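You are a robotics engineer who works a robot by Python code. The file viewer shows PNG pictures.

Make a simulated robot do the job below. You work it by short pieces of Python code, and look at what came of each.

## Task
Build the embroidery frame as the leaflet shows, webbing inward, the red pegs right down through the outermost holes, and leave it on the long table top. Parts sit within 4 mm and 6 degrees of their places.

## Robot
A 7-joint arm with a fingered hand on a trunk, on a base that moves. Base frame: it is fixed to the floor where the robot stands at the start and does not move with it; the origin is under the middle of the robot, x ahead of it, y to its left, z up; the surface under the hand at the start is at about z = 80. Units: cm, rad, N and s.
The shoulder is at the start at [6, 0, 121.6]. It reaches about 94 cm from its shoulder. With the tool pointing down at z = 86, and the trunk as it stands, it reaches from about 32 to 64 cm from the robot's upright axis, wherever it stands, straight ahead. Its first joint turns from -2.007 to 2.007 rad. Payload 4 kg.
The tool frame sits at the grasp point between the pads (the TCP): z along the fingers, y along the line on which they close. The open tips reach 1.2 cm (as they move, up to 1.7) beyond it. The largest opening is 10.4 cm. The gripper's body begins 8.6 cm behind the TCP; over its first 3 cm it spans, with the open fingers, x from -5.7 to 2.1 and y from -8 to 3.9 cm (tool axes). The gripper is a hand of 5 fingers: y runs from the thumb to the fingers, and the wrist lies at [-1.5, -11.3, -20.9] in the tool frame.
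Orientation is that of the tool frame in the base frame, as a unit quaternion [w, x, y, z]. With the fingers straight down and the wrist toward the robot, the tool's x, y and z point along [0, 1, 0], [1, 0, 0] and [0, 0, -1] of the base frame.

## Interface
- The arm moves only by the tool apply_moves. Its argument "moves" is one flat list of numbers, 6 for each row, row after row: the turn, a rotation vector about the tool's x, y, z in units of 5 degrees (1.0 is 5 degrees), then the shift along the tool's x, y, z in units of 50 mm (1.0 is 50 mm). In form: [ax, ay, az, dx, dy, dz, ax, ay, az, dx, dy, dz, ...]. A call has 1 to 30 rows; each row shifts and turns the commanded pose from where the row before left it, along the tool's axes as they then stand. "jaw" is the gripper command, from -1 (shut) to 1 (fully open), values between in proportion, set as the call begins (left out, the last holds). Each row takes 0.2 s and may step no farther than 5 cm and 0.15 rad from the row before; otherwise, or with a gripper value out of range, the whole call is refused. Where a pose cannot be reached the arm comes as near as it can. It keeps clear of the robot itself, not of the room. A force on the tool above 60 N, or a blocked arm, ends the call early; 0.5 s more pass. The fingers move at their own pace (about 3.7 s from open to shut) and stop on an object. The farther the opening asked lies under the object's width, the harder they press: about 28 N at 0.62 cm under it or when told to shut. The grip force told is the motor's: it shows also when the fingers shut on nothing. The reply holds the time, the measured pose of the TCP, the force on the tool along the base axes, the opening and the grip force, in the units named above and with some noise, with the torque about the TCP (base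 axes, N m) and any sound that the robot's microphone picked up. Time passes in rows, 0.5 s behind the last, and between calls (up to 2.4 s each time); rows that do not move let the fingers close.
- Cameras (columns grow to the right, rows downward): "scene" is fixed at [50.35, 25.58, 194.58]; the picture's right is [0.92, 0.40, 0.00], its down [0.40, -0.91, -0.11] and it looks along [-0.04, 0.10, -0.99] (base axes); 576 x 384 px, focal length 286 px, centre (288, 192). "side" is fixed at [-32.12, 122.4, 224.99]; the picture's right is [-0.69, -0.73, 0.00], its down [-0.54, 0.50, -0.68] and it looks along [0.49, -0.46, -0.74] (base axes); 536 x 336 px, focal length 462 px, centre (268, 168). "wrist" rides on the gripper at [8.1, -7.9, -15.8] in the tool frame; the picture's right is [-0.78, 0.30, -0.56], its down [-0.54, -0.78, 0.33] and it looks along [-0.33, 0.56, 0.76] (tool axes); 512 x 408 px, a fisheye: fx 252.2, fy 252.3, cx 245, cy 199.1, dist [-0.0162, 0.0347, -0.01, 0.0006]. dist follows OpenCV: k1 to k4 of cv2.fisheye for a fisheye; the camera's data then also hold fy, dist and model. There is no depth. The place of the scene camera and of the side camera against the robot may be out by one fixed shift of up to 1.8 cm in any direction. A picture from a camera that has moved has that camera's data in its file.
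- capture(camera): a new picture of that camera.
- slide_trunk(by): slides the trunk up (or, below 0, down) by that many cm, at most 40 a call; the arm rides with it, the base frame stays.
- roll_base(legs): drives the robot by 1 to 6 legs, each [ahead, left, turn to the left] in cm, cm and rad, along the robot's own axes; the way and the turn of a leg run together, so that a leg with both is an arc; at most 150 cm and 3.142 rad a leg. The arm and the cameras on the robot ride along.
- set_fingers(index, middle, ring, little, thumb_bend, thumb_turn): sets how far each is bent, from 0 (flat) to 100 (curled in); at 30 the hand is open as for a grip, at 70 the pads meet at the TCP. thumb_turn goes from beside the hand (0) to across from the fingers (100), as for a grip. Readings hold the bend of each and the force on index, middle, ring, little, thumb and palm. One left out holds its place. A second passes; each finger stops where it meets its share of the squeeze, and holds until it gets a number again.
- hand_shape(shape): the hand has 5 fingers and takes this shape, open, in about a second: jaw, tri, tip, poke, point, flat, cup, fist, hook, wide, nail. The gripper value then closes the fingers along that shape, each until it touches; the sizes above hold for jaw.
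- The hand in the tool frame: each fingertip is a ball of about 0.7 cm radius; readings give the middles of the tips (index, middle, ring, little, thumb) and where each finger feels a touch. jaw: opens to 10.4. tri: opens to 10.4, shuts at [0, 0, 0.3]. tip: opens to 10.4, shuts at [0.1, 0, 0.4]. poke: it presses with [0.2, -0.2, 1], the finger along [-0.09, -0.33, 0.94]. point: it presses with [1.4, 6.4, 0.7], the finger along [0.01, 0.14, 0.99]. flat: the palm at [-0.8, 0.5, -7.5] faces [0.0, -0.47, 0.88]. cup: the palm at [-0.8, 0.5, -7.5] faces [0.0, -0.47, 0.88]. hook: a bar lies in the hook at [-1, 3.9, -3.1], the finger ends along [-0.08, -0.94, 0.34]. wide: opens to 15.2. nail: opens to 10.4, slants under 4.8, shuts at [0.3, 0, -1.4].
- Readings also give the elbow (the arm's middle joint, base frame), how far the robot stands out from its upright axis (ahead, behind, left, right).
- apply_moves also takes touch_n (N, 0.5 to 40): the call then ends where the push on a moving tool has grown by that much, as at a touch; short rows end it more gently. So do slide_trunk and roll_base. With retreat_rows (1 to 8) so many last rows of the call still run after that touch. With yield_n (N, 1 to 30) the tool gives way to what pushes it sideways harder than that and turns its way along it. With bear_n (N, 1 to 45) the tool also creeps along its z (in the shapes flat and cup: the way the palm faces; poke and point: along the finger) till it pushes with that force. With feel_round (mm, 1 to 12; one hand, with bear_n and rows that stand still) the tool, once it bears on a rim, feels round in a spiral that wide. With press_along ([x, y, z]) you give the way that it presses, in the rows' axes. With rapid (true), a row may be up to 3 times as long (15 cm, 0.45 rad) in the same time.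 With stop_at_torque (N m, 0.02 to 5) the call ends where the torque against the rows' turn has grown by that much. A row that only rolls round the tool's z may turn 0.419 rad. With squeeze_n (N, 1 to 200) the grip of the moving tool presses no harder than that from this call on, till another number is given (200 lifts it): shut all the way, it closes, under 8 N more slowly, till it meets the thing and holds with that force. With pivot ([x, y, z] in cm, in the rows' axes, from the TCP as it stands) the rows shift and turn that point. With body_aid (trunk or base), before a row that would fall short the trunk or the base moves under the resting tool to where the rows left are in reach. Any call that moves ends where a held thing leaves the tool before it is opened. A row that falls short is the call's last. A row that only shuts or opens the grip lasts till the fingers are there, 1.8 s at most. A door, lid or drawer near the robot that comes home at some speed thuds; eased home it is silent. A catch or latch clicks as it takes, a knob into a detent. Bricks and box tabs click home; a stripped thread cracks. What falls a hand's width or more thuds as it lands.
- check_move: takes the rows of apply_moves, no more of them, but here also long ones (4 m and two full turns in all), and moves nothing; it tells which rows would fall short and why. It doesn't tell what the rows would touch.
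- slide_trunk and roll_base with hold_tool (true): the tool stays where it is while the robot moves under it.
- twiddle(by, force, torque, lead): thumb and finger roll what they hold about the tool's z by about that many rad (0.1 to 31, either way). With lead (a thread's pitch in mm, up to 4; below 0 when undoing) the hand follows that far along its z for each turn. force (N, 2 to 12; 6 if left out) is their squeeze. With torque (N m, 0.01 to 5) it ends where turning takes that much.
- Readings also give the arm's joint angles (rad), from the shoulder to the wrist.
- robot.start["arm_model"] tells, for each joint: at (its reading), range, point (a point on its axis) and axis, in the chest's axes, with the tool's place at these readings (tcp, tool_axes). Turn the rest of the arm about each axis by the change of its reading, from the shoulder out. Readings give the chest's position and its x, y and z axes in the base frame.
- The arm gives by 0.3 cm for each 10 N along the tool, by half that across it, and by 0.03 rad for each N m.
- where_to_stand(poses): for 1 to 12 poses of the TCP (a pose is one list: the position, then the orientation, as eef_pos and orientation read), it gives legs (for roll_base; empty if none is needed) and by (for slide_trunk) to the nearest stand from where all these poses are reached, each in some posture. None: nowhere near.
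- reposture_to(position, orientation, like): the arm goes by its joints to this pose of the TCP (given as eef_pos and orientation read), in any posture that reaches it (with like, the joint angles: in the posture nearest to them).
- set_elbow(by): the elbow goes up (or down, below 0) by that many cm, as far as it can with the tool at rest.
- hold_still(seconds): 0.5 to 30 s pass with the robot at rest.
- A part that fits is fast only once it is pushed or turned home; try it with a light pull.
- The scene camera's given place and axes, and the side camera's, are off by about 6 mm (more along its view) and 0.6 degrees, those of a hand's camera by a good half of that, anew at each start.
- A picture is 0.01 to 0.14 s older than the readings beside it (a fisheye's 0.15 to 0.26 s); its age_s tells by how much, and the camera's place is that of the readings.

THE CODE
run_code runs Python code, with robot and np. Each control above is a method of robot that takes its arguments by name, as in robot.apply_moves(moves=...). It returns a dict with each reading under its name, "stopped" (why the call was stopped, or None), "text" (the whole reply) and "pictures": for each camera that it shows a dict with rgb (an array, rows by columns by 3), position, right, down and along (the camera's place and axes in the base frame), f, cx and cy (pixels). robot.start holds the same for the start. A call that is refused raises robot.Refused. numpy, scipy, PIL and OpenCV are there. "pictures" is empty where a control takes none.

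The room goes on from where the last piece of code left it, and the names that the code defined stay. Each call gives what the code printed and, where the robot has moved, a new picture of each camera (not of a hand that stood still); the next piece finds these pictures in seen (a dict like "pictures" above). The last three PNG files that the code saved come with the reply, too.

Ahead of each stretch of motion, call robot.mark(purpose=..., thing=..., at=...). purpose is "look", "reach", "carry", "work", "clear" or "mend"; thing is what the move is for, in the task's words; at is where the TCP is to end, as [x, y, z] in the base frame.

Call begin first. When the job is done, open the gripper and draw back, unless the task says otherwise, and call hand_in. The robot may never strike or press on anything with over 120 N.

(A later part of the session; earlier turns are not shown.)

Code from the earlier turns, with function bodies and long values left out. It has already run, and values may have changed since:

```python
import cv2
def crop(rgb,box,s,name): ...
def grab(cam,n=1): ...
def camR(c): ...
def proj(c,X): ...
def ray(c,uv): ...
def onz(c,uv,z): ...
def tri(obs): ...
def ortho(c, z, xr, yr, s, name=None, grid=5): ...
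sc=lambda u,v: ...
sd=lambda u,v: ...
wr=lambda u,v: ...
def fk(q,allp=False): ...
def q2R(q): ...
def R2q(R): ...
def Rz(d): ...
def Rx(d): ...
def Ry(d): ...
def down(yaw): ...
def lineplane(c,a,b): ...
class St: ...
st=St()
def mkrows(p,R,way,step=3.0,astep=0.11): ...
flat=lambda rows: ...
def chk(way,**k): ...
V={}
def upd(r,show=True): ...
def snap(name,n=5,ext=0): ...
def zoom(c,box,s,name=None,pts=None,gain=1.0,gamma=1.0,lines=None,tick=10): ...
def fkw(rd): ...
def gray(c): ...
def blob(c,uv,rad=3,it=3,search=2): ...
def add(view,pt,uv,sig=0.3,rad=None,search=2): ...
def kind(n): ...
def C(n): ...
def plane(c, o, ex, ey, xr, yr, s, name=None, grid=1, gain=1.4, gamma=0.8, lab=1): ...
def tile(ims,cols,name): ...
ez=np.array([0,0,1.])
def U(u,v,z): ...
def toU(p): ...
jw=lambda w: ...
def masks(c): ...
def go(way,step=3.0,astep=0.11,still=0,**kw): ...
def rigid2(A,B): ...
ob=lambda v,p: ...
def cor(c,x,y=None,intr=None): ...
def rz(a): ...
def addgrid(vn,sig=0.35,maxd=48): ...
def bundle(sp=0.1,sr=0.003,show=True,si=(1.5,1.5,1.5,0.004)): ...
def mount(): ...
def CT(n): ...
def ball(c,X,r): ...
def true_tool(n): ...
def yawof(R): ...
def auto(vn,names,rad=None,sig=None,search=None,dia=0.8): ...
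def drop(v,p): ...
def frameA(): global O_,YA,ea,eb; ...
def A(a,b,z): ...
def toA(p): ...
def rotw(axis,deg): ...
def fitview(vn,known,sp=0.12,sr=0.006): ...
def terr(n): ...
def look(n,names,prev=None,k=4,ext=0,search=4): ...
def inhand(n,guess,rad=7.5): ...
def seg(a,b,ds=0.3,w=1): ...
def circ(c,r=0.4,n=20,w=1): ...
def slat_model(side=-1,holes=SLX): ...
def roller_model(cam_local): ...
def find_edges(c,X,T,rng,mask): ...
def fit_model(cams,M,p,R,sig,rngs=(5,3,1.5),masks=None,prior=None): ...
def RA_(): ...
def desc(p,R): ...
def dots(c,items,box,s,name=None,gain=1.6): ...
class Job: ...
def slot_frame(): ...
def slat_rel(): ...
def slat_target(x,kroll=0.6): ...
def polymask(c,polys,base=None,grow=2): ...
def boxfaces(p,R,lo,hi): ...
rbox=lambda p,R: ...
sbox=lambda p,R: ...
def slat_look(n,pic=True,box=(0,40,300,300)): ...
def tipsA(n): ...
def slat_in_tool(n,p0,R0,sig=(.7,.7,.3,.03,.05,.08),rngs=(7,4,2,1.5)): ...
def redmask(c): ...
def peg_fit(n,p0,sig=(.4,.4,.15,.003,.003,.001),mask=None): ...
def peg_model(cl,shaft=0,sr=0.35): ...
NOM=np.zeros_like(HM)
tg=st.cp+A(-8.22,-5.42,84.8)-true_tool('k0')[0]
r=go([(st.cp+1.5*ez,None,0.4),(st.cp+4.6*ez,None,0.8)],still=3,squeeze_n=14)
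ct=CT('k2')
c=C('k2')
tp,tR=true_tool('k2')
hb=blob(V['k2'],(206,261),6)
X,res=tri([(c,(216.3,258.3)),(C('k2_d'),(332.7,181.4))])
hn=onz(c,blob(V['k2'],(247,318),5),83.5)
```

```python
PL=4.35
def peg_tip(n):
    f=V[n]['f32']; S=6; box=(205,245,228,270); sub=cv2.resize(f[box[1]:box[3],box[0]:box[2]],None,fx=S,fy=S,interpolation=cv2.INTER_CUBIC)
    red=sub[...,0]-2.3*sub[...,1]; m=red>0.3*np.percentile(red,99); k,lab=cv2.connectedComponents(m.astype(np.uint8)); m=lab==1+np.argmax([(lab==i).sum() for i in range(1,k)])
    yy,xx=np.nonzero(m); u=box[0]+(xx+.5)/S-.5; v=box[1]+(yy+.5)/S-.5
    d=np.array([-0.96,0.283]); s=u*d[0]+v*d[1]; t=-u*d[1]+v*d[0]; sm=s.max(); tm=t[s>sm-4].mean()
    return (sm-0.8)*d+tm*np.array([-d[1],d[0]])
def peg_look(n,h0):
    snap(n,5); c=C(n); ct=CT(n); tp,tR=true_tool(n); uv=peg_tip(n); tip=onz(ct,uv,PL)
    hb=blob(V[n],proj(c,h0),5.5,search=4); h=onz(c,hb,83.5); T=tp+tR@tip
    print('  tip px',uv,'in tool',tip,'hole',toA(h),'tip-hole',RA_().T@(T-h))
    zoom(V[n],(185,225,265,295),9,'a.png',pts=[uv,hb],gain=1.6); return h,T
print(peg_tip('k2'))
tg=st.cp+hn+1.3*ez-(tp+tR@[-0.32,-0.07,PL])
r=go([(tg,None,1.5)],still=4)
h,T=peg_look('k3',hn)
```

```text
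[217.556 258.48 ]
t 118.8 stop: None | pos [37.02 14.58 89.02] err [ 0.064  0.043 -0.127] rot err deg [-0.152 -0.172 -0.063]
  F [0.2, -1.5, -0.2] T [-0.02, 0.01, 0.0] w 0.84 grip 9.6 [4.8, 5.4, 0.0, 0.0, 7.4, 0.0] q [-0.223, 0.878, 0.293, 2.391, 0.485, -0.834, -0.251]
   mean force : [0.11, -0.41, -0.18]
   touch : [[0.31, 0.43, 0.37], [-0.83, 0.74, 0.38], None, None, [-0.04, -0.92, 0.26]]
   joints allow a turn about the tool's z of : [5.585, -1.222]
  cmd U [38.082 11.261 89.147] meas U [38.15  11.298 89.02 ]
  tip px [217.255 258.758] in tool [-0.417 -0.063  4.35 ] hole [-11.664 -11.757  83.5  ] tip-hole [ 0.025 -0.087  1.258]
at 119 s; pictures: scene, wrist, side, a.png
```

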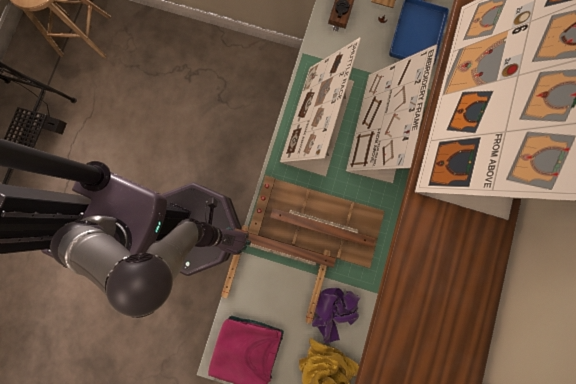

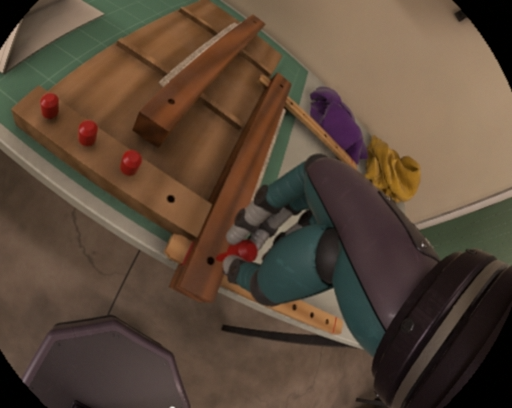

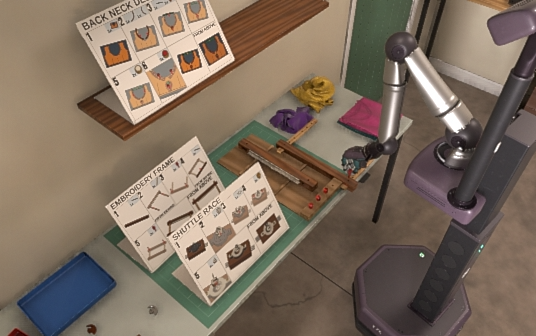

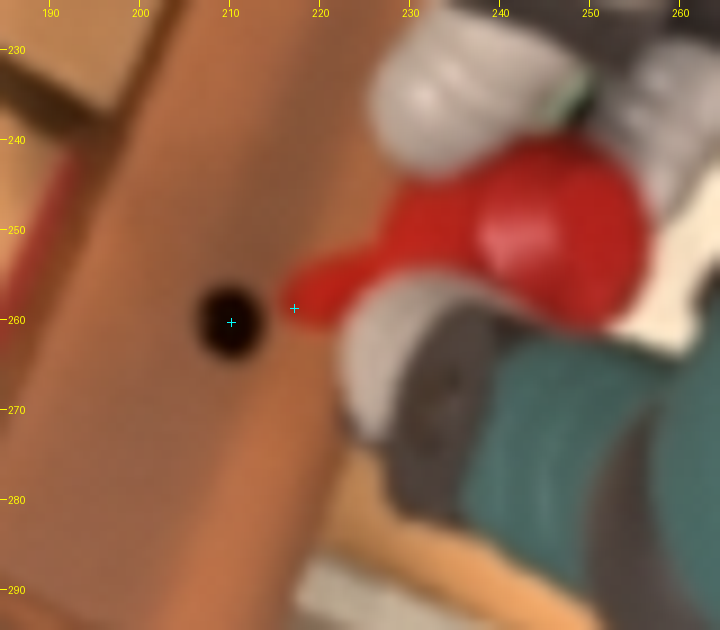

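```python
robot.mark(purpose='work',thing='first red peg, down through the outermost hole',at=list(st.cp-4.2*ez))
z0=st.cp[2]
r=go([(st.cp-1.0*ez+0.03*eb,None,0.5),(st.cp-4.8*ez+0.03*eb,None,0.2)],touch_n=5,still=2)
print('went',z0-st.cp[2])
snap('k4',5,4)
tile([zoom(V['k4'],(180,210,280,310),7,gain=1.5),zoom(V['k4_d'],(322,150,372,200),14,gain=1.5)],2,'a.png')
```

```text
t 124.0 stop: stopped in row 23: the force on the tool changed by as much as was asked; the commanded pose now lies on the row's line, as far along as the tool got | pos [37.17 14.65 84.64] err [0.218 0.083 0.293] rot err deg [-0.152 -0.172 -0.063]
  F [-0.3, -0.6, 0.6] T [-0.02, -0.03, -0.02] w 0.79 grip 13.3 [5.2, 6.9, 0.1, 0.0, 10.1, 0.0] q [-0.23, 1.054, 0.269, 2.321, 0.417, -0.932, -0.213]
   touch : [[0.34, 0.54, 0.43], [-0.89, 0.75, 0.34], None, None, [-0.1, -0.96, 0.3]]
   joints allow a turn about the tool's z of : [5.585, -1.222]
   stopped in row 23 : the force on the tool changed by as much as was asked; the commanded pose now lies on the row's line, as far along as the tool got
  cmd U [38.081 11.291 84.347] meas U [38.305 11.355 84.64 ]
went 4.80000000000004
at 124 s; pictures: scene, wrist, side, a.png
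```

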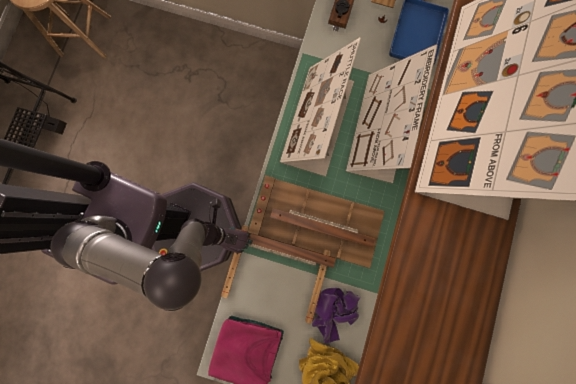

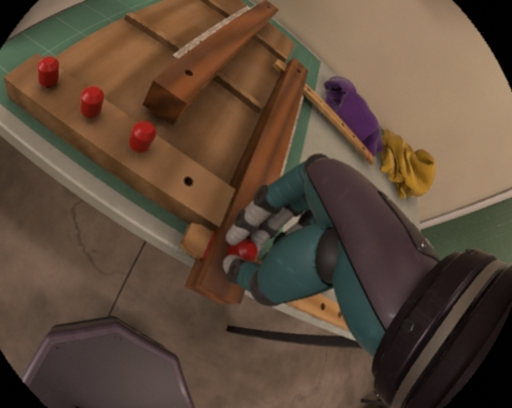

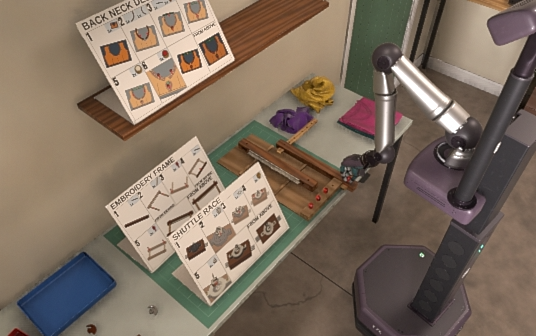

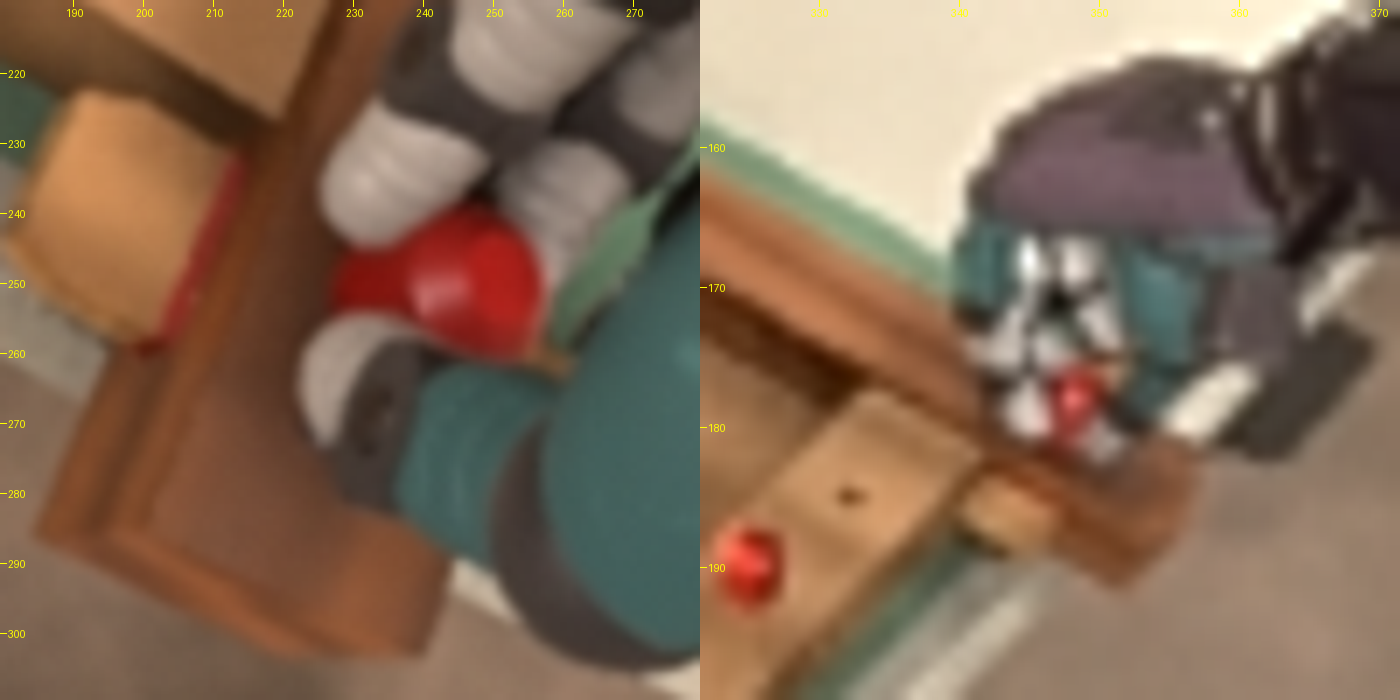

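```python
st.cp[2]=84.68
r=go([(st.cp-0.38*ez,None,0.13)],still=3)
snap('k5',3)
r=go([(st.cp+0.75*ez,None,0.25)],still=4)
snap('k6',3)
tile([zoom(V[n],(170,210,280,310),6,gain=1.5) for n in ('k5','k6')],2,'a.png'); print(r['text'])
```

```text
t 125.3 stop: None | pos [36.99 14.62 84.56] err [0.038 0.053 0.26 ] rot err deg [-0.152 -0.172 -0.063]
  F [-1.0, -1.3, 9.1] T [-0.02, 0.1, 0.03] w 0.93 grip 14.0 [7.4, 9.8, 0.0, 0.0, 17.0, 0.1] q [-0.23, 1.058, 0.267, 2.316, 0.417, -0.93, -0.215]
   mean force : [-1.25, -0.17, 9.91]
   touch : [[0.33, 0.56, 0.4], [-0.87, 0.78, 0.41], None, None, [0.06, -1.25, 0.57]]
   joints allow a turn about the tool's z of : [5.585, -1.222]
  cmd U [38.081 11.291 84.3  ] meas U [38.123 11.34  84.56 ]
t 126.8 stop: None | pos [37.06 14.5  84.9 ] err [ 0.108 -0.067 -0.15 ] rot err deg [-0.152 -0.172 -0.063]
  F [-0.7, 0.8, -0.9] T [-0.01, 0.01, -0.01] w 0.91 grip 10.2 [4.8, 5.5, 0.0, 0.1, 7.3, 0.0] q [-0.23, 1.042, 0.269, 2.327, 0.421, -0.925, -0.215]
   mean force : [-0.53, 0.35, 0.03]
   touch : [[0.21, 0.47, 0.29], [-0.87, 0.75, 0.36], None, None, [-0.12, -0.85, 0.35]]
   joints allow a turn about the tool's z of : [5.585, -1.222]
  cmd U [38.081 11.291 85.05 ] meas U [38.183 11.215 84.9  ]
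clock: 126.8
eef_pos: [37.06, 14.5, 84.9]
orientation: [0.002, 0.662, 0.75, 0.0]
ft_force: [-0.7, 0.8, -0.9]
mean force: [-0.53, 0.35, 0.03]
ft_torque: [-0.01, 0.01, -0.01]
width: 0.91
finger_force: 10.2
shape: jaw
bend: [70.0, 67.0, 71.0, 71.0, 64.0, 100.0]
finger forces: [4.8, 5.5, 0.0, 0.1, 7.3, 0.0]
fingertips: [[0.58, 0.75, 0.31], [-1.23, 1.08, 0.44], [-2.76, 0.42, 0.0], [-4.32, 0.63, -1.19], [0.0, -1.39, 0.32]]
touch: [[0.21, 0.47, 0.29], [-0.87, 0.75, 0.36], -, -, [-0.12, -0.85, 0.35]]
joint angles: [-0.23, 1.042, 0.269, 2.327, 0.421, -0.925, -0.215]
elbow: [35.45, 6.67, 139.08]
joints allow a turn about the tool's z of: [5.585, -1.222]
trunk travel left (down, up): [-79.6, 19.4]
robot x, y, heading: [0.07, 0.23, 0.004]
stands out: [43.1, 27.6, 27.6, 27.6]
chest position: [0.18, 0.1, 121.51]
chest axes: [[1.0, 0.0, -0.0013], [0.0, 1.0, -0.0011], [0.0013, 0.0011, 1.0]]
at 127 s; pictures: scene, wrist, side, a.png
```

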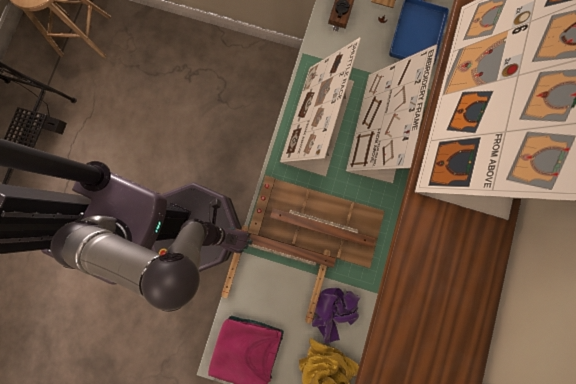

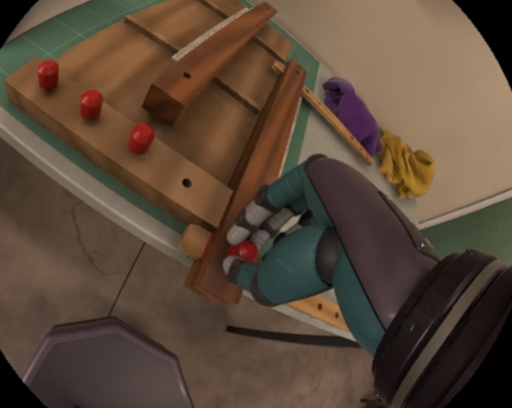

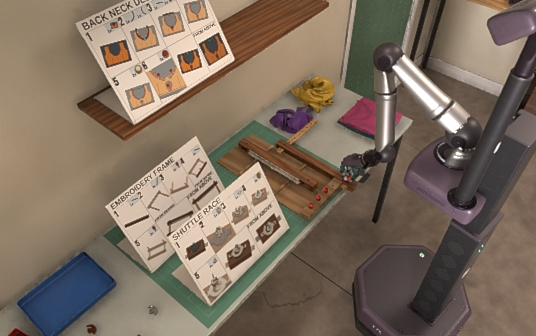

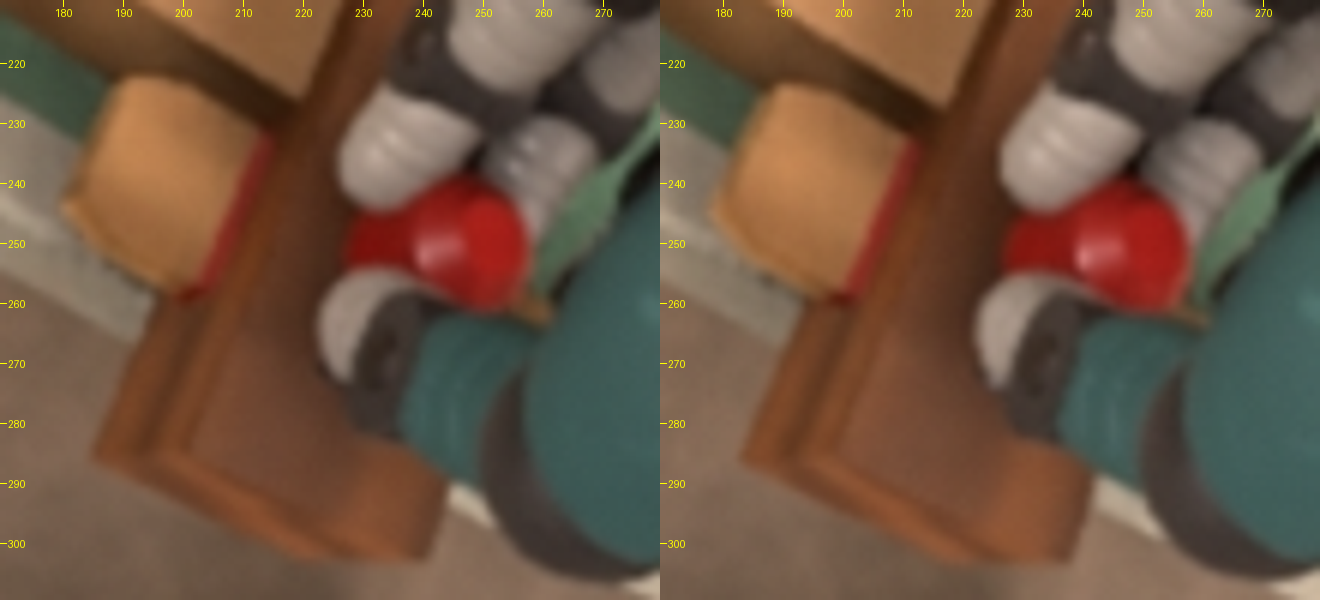

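```python
r=go([(st.cp-0.5*ez,None,0.25)],still=1)
robot.mark(purpose='clear',thing='first red peg',at=list(st.cp+3*ez))
r=go([(st.cp+0.12*ez,None)],still=3,jaw=jw(3.4))
snap('k7',4)
robot.mark(purpose='reach',thing='second red peg',at=list(A(-8.2,-0.4,84.9)))
r=go([(st.cp+2.6*ez,None,1.3),(A(-10,-5,88.2),None,3),(A(-8.2,-0.4,87.3),None,2.5)],still=4)
snap('l0',5,5)
p1,im1=peg_fit('l0',A(-11.85,-11.65,85.5),sig=(.4,.4,.005,.003,.003,.001),mask=NOM)
p3,im2=peg_fit('l0',A(-8.3,-0.7,85.6),sig=(.4,.4,.005,.003,.003,.001),mask=NOM); terr('l0')
c=C('l0'); d=p1-c['position']; d[2]=0; d/=np.linalg.norm(d)
tile([im1,im2,plane(c,p1*[1,1,0],np.cross(d,ez),ez,(-3.5,3.5),(80,87),80,None,0.5,gain=1.8),zoom(V['l0_d'],(325,160,365,200),14,gain=1.5)],2,'a.png')
```

```text
t 127.9 stop: None | pos [37.02 14.57 84.59] err [0.068 0.003 0.04 ] rot err deg [-0.152 -0.172  0.023]
  F [-2.1, 0.6, 3.3] T [0.03, 0.05, -0.01] w 0.97 grip 14.2 [7.1, 7.1, 0.0, 0.0, 12.3, 0.0] q [-0.23, 1.056, 0.265, 2.318, 0.412, -0.93, -0.213]
   touch : [[0.21, 0.5, 0.29], [-0.92, 0.68, 0.41], None, None, [0.01, -0.92, 0.44]]
   joints allow a turn about the tool's z of : [5.585, -1.222]
  cmd U [38.081 11.291 84.55 ] meas U [38.149 11.288 84.59 ]
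t 129.3 stop: None | pos [37.04 14.53 84.6 ] err [ 0.088 -0.037 -0.07 ] rot err deg [-0.152 -0.172 -0.063]
  F [-0.5, -1.1, 1.4] T [0.0, 0.05, -0.01] w 3.51 grip 0.1 [0.0, 0.2, 0.1, 0.0, 1.5, 0.0] q [-0.23, 1.054, 0.265, 2.32, 0.414, -0.93, -0.213]
   mean force : [-0.07, 0.28, 0.61]
   touch : [None, None, None, None, [0.47, -2.95, 1.2]]
   joints allow a turn about the tool's z of : [5.585, -1.222]
  cmd U [38.081 11.291 84.67 ] meas U [38.165 11.246 84.6  ]
t 131.7 stop: None | pos [39.36 25.72 87.08] err [ 0.128 -0.124 -0.22 ] rot err deg [-0.141 -0.334 -0.063]
  F [-0.4, 0.1, 0.3] T [-0.04, -0.02, -0.02] w 3.51 grip 0.2 [0.1, 0.1, 0.1, 0.0, 0.1, 0.0] q [-0.497, 0.956, 0.323, 2.112, 0.864, -0.75, -0.41]
   mean force : [-0.01, -0.01, -0.16]
   joints allow a turn about the tool's z of : [5.411, -4.363]
  cmd U [41.335 22.327 87.3  ] meas U [41.452 22.192 87.08 ]
peg [-11.782 -11.827  85.5  ] {'n': 104, 'med': 0.29, 'sd': array([0.01, 0.02, 0.01, 0.18, 0.17, 0.06])}
peg [-8.245 -0.836 85.599] {'n': 98, 'med': 0.28, 'sd': array([0.02, 0.01, 0.01, 0.2 , 0.18, 0.06])}
l0 true [-8.005 -0.49  87.184] true-cmd [ 0.195 -0.09  -0.116] rot [-0.196 -0.26   0.036]
at 132 s; pictures: scene, wrist, side, a.png
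```

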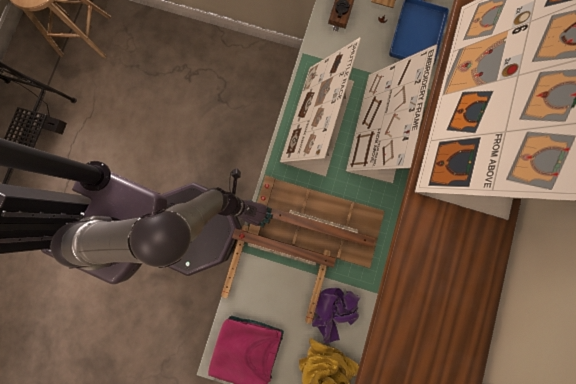

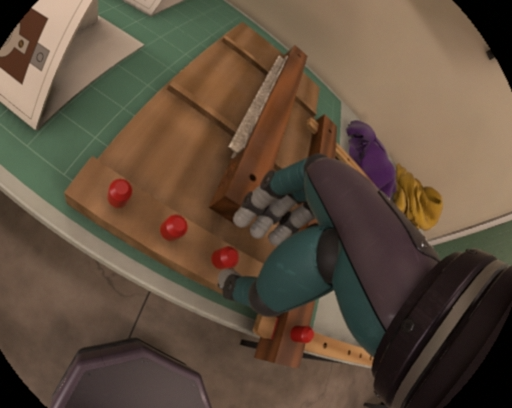

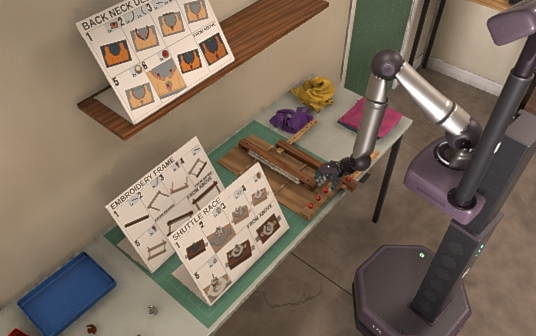

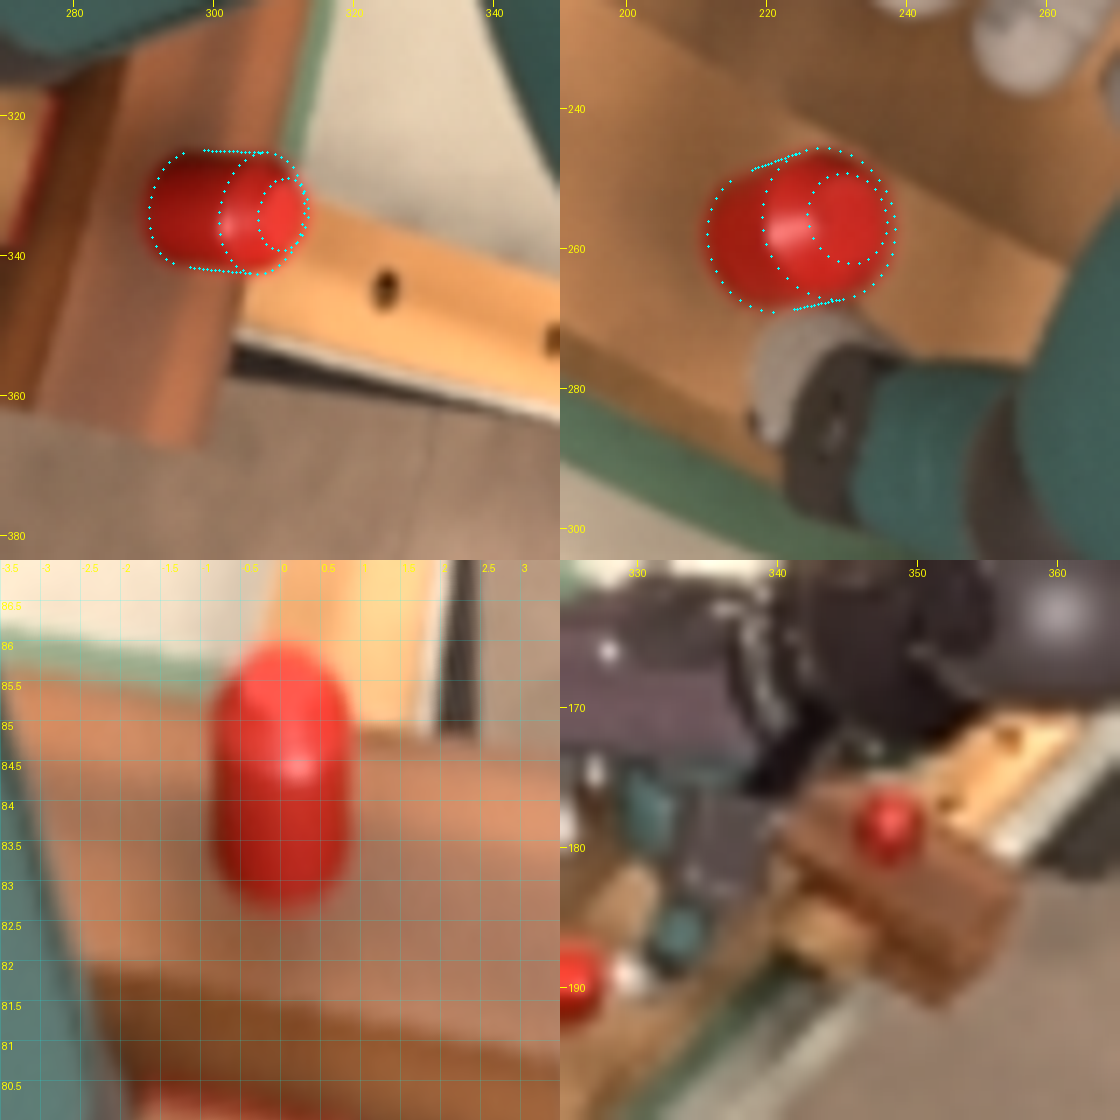

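```python
def peg_pick(view,p,name,dest):
    tg=st.cp+(p+0.1*ea+0.3*eb-0.65*ez)-true_tool(view)[0]
    r=go([(tg+1.2*ez,None,0.7),(tg,None,0.6)])
    r=go([],still=5,jaw=-1,squeeze_n=13); print(r['fingertips'])
    ok=r['finger_force']>6 and r['width']>0.5 and r['touch'][4] is not None
    if ok: robot.mark(purpose='carry',thing=name,at=list(dest))
    return ok
PL=4.4
hf=A(21.2,-11.6,83.5)
if peg_pick('l0',p3,'second red peg',hf+1.3*ez):
    r=go([(st.cp+1.5*ez,None,0.5),(st.cp+4.2*ez,None,1.0),(A(-5,-7,90.5),None,2.5),(A(17,-11.2,90.2),None,3.5),(hf+A(0.0,0.35,PL+1.3)-A(0,0,0),None,1.5)],still=4)
    h,T=peg_look('l1',hf)
```

```text
t 133.0 stop: None | pos [39.28 25.84 84.88] err [ 0.182  0.059 -0.186] rot err deg [-0.141 -0.334  0.023]
  F [0.0, -1.1, -0.6] T [-0.05, 0.0, 0.0] w 3.51 grip 0.1 [0.0, 0.0, 0.0, 0.0, 0.1, 0.0] q [-0.485, 1.033, 0.332, 2.086, 0.815, -0.796, -0.382]
   joints allow a turn about the tool's z of : [5.411, -4.363]
  cmd U [41.196 22.275 85.066] meas U [41.383 22.318 84.88 ]
t 135.6 stop: None | pos [39.3  25.82 84.88] err [ 0.202  0.039 -0.186] rot err deg [-0.141 -0.334 -0.063]
  F [0.6, -0.2, 0.6] T [0.02, -0.02, 0.0] w 0.94 grip 9.2 [4.4, 4.5, 0.0, 0.0, 7.0, 0.0] q [-0.485, 1.033, 0.332, 2.086, 0.815, -0.794, -0.382]
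   mean force : [0.12, 0.04, -0.02]
   touch : [[0.16, 0.55, 0.38], [-0.87, 0.72, 0.41], None, None, [-0.16, -0.87, 0.26]]
   joints allow a turn about the tool's z of : [5.411, -4.363]
  cmd U [41.196 22.275 85.066] meas U [41.401 22.297 84.88 ]
[[0.56, 0.89, 0.36], [-1.24, 1.08, 0.35], [-2.8, 0.47, 0.01], [-4.22, 0.63, -1.28], [0.01, -1.37, 0.28]]
t 140.3 stop: None | pos [69.87 18.83 89.18] err [ 0.111  0.068 -0.02 ] rot err deg [-0.152 -0.172 -0.063]
  F [-0.5, -0.1, 0.7] T [-0.03, 0.0, 0.04] w 0.81 grip 9.4 [5.2, 6.7, 0.0, 0.0, 8.0, 0.1] q [-0.515, 1.168, -0.367, 1.29, 1.042, 0.145, -0.648]
   mean force : [0.09, 0.3, -0.25]
   touch : [[0.22, 0.61, 0.45], [-0.81, 0.68, 0.38], None, None, [-0.2, -0.89, 0.26]]
   joints allow a turn about the tool's z of : [1.571, -1.745]
  cmd U [71.129 12.611 89.2  ] meas U [71.245 12.669 89.18 ]
  tip px [216.496 258.182] in tool [-0.348 -0.031  4.4  ] hole [ 21.236 -11.616  83.5  ] tip-hole [ 0.126 -0.042  1.41 ]
at 140 s; pictures: scene, wrist, side, a.png
```

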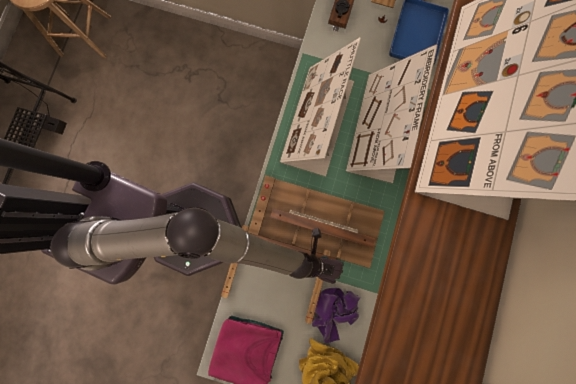

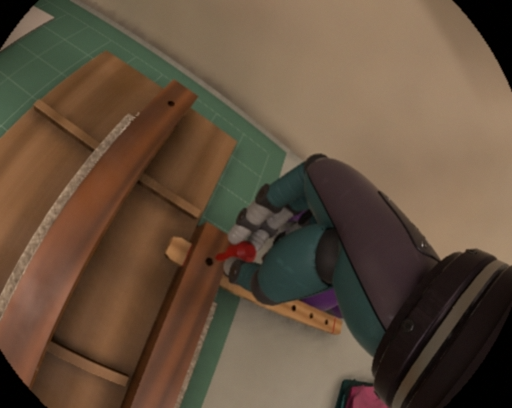

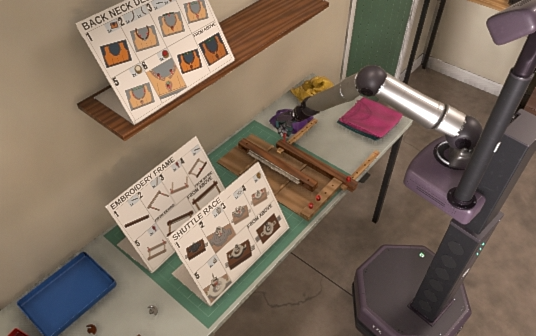

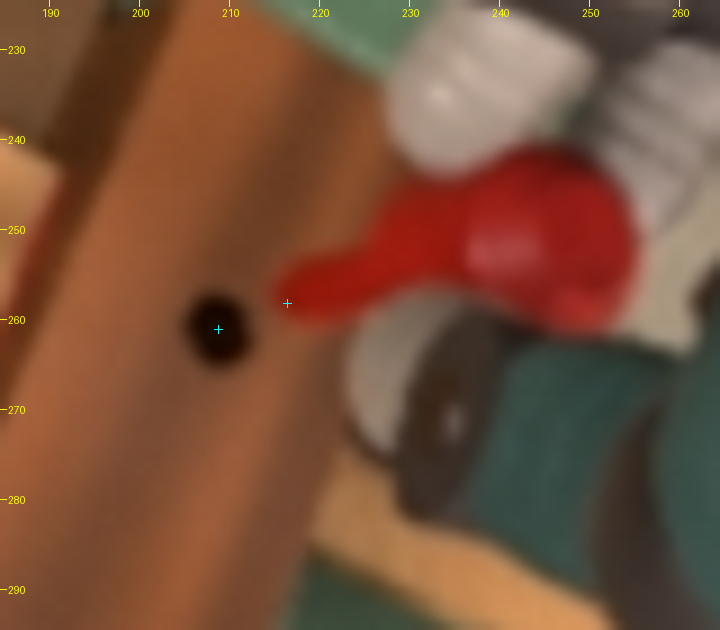

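```python
def peg_push(h,T,name,tn=6):
    d=h-T; z0=st.cp[2]; lat=d*[1,1,0]; gap=-d[2]
    robot.mark(purpose='work',thing=name+', down through the outermost hole',at=list(st.cp+lat-(gap+3.1)*ez))
    r=go([(st.cp+lat-(gap-0.3)*ez,None,0.45),(st.cp+lat-(gap+3.6)*ez,None,0.22)],touch_n=tn)
    print('depth',V[list(V)[-1]]['tp'][2]-st.p[2]-gap); return r
r=peg_push(h,T,'second red peg')
snap('l2',4); zoom(V['l2'],(150,200,350,340),5,'a.png',gain=1.5)
```

```text
t 145.2 stop: stopped in row 21: the force on the tool changed by as much as was asked; the commanded pose now lies on the row's line, as far along as the tool got | pos [69.82 18.75 84.63] err [ 0.192 -0.038 -0.08 ] rot err deg [-0.152 -0.172 -0.063]
  F [-1.6, 1.1, 1.7] T [-0.04, 0.01, -0.02] w 0.92 grip 13.1 [7.2, 8.9, 0.0, 0.1, 11.7, 0.0] q [-0.449, 1.253, -0.258, 1.237, 1.026, 0.061, -0.691]
   touch : [[0.24, 0.61, 0.39], [-0.9, 0.79, 0.35], None, None, [-0.23, -0.92, 0.3]]
   joints allow a turn about the tool's z of : [0.175, -1.571]
   stopped in row 21 : the force on the tool changed by as much as was asked; the commanded pose now lies on the row's line, as far along as the tool got
  cmd U [71.001 12.648 84.71 ] meas U [71.188 12.593 84.63 ]
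depth 3.140468639079913
at 145 s; pictures: scene, wrist, side, a.png
```

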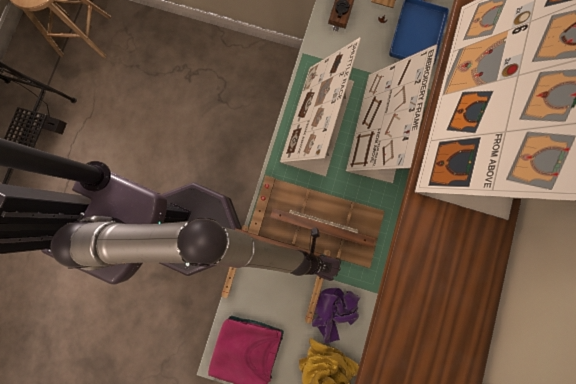

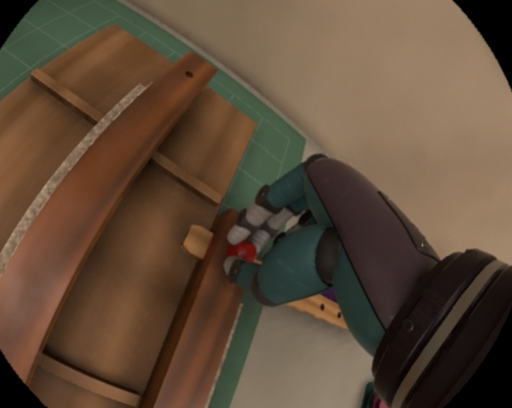

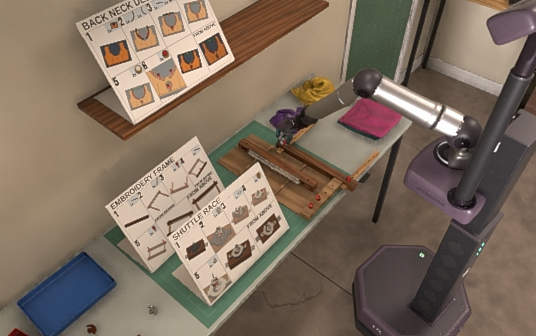

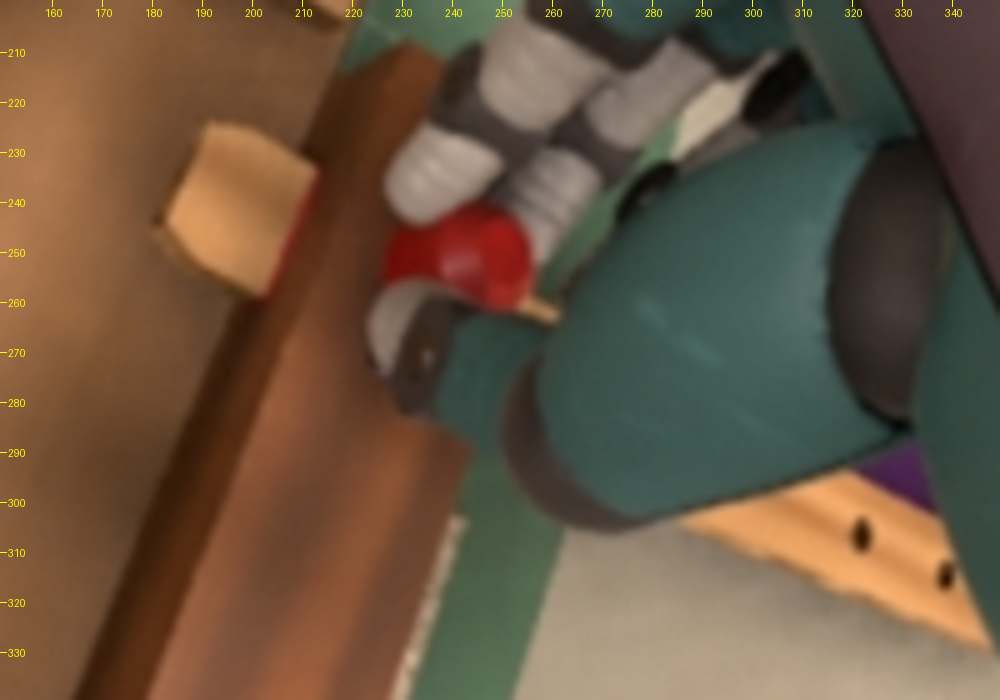

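```python
robot.mark(purpose='clear',thing='second red peg',at=list(st.cp+3*ez))
r=go([(st.cp+0.15*ez,None)],still=2,jaw=jw(5.6))
robot.mark(purpose='reach',thing='second roller of the embroidery frame',at=list(A(16.2,0.1,84.8)))
r=go([(st.cp+2.6*ez,None,1.3),(A(19,-7,90.5),down(45)),(A(16.2,0.1,89.0),down(YA+90.5),2)],still=4)
snap('m0',5,8)
c=C('m0_s'); plane(c,A(0,0,81.7),-eb,ea,(5,50),(-20,30),22,'a.png',2)
# tip taper, from the in-hand pictures
ims=[]
for n in ('j1','i1'):
    p,R=slat_in_tool(n,[-0.1,-0.15,0],Rz(4)@Rx(180)); ct=CT(n)
    L=[proj(ct,p+np.array(q)@R.T) for q in ([(11,-1.2,0),(13.2,-1.2,0),(13.2,1.2,0),(11,1.2,0)],[(11,-1.2,-0.8),(13.2,-1.2,-0.8),(13.2,-1.2,0)],[(14,-0.9,-0.2),(14,0.9,-0.2)],[(14,-0.9,-0.2),(14,-0.9,-0.6)])]
    ims+=[zoom(V[n],(70,115,125,170),10,gain=1.5,lines=L),zoom(V[n],(70,115,125,170),10,gain=1.3,gamma=1.3)]
tile(ims,2,'b.png')
tile([zoom(V['k1'],(210,280,270,340),10,gain=1.6),zoom(V['k3'],(150,220,210,280),10,gain=1.5)],2,'c.png')
```

```text
t 146.4 stop: None | pos [69.9  18.76 84.76] err [ 0.272 -0.028 -0.1  ] rot err deg [-0.152 -0.172 -0.063]
  F [0.2, -0.3, 0.7] T [0.0, -0.02, 0.0] w 5.43 grip 0.1 [0.0, 0.0, 0.0, 0.0, 0.0, 0.0] q [-0.445, 1.248, -0.253, 1.243, 1.025, 0.058, -0.695]
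   mean force : [0.21, 0.19, -0.13]
   joints allow a turn about the tool's z of : [0.175, -1.571]
  cmd U [71.001 12.648 84.86 ] meas U [71.269 12.596 84.76 ]
t 150.7 stop: None | pos [63.48 29.38 88.95] err [ 0.103 -0.017 -0.05 ] rot err deg [-0.099 -0.236  0.215]
  F [0.3, 1.0, 0.7] T [0.0, 0.02, -0.02] w 5.62 grip 0.1 [0.0, 0.0, 0.1, 0.0, 0.0, 0.0] q [-0.162, 1.356, 0.328, 0.836, 0.403, 0.934, -1.724]
   mean force : [-0.01, -0.05, 0.09]
   joints allow a turn about the tool's z of : [3.142, -0.524]
  cmd U [65.698 23.761 89.   ] meas U [65.799 23.736 88.95 ]
in tool [-0.041 -0.106  0.184] [ 4.789  1.687 -0.372] {'n': 108, 'med': 0.24, 'sd': array([0.01, 0.03, 0.05, 1.34, 0.29, 0.17])}
in tool [-0.174 -0.521 -0.476] [  2.349   2.084 -22.77 ] {'n': 116, 'med': 0.09, 'sd': array([0.02, 0.02, 0.07, 8.58, 0.26, 0.23])}
at 151 s; pictures: scene, wrist, side, a.png, b.png, c.png
```

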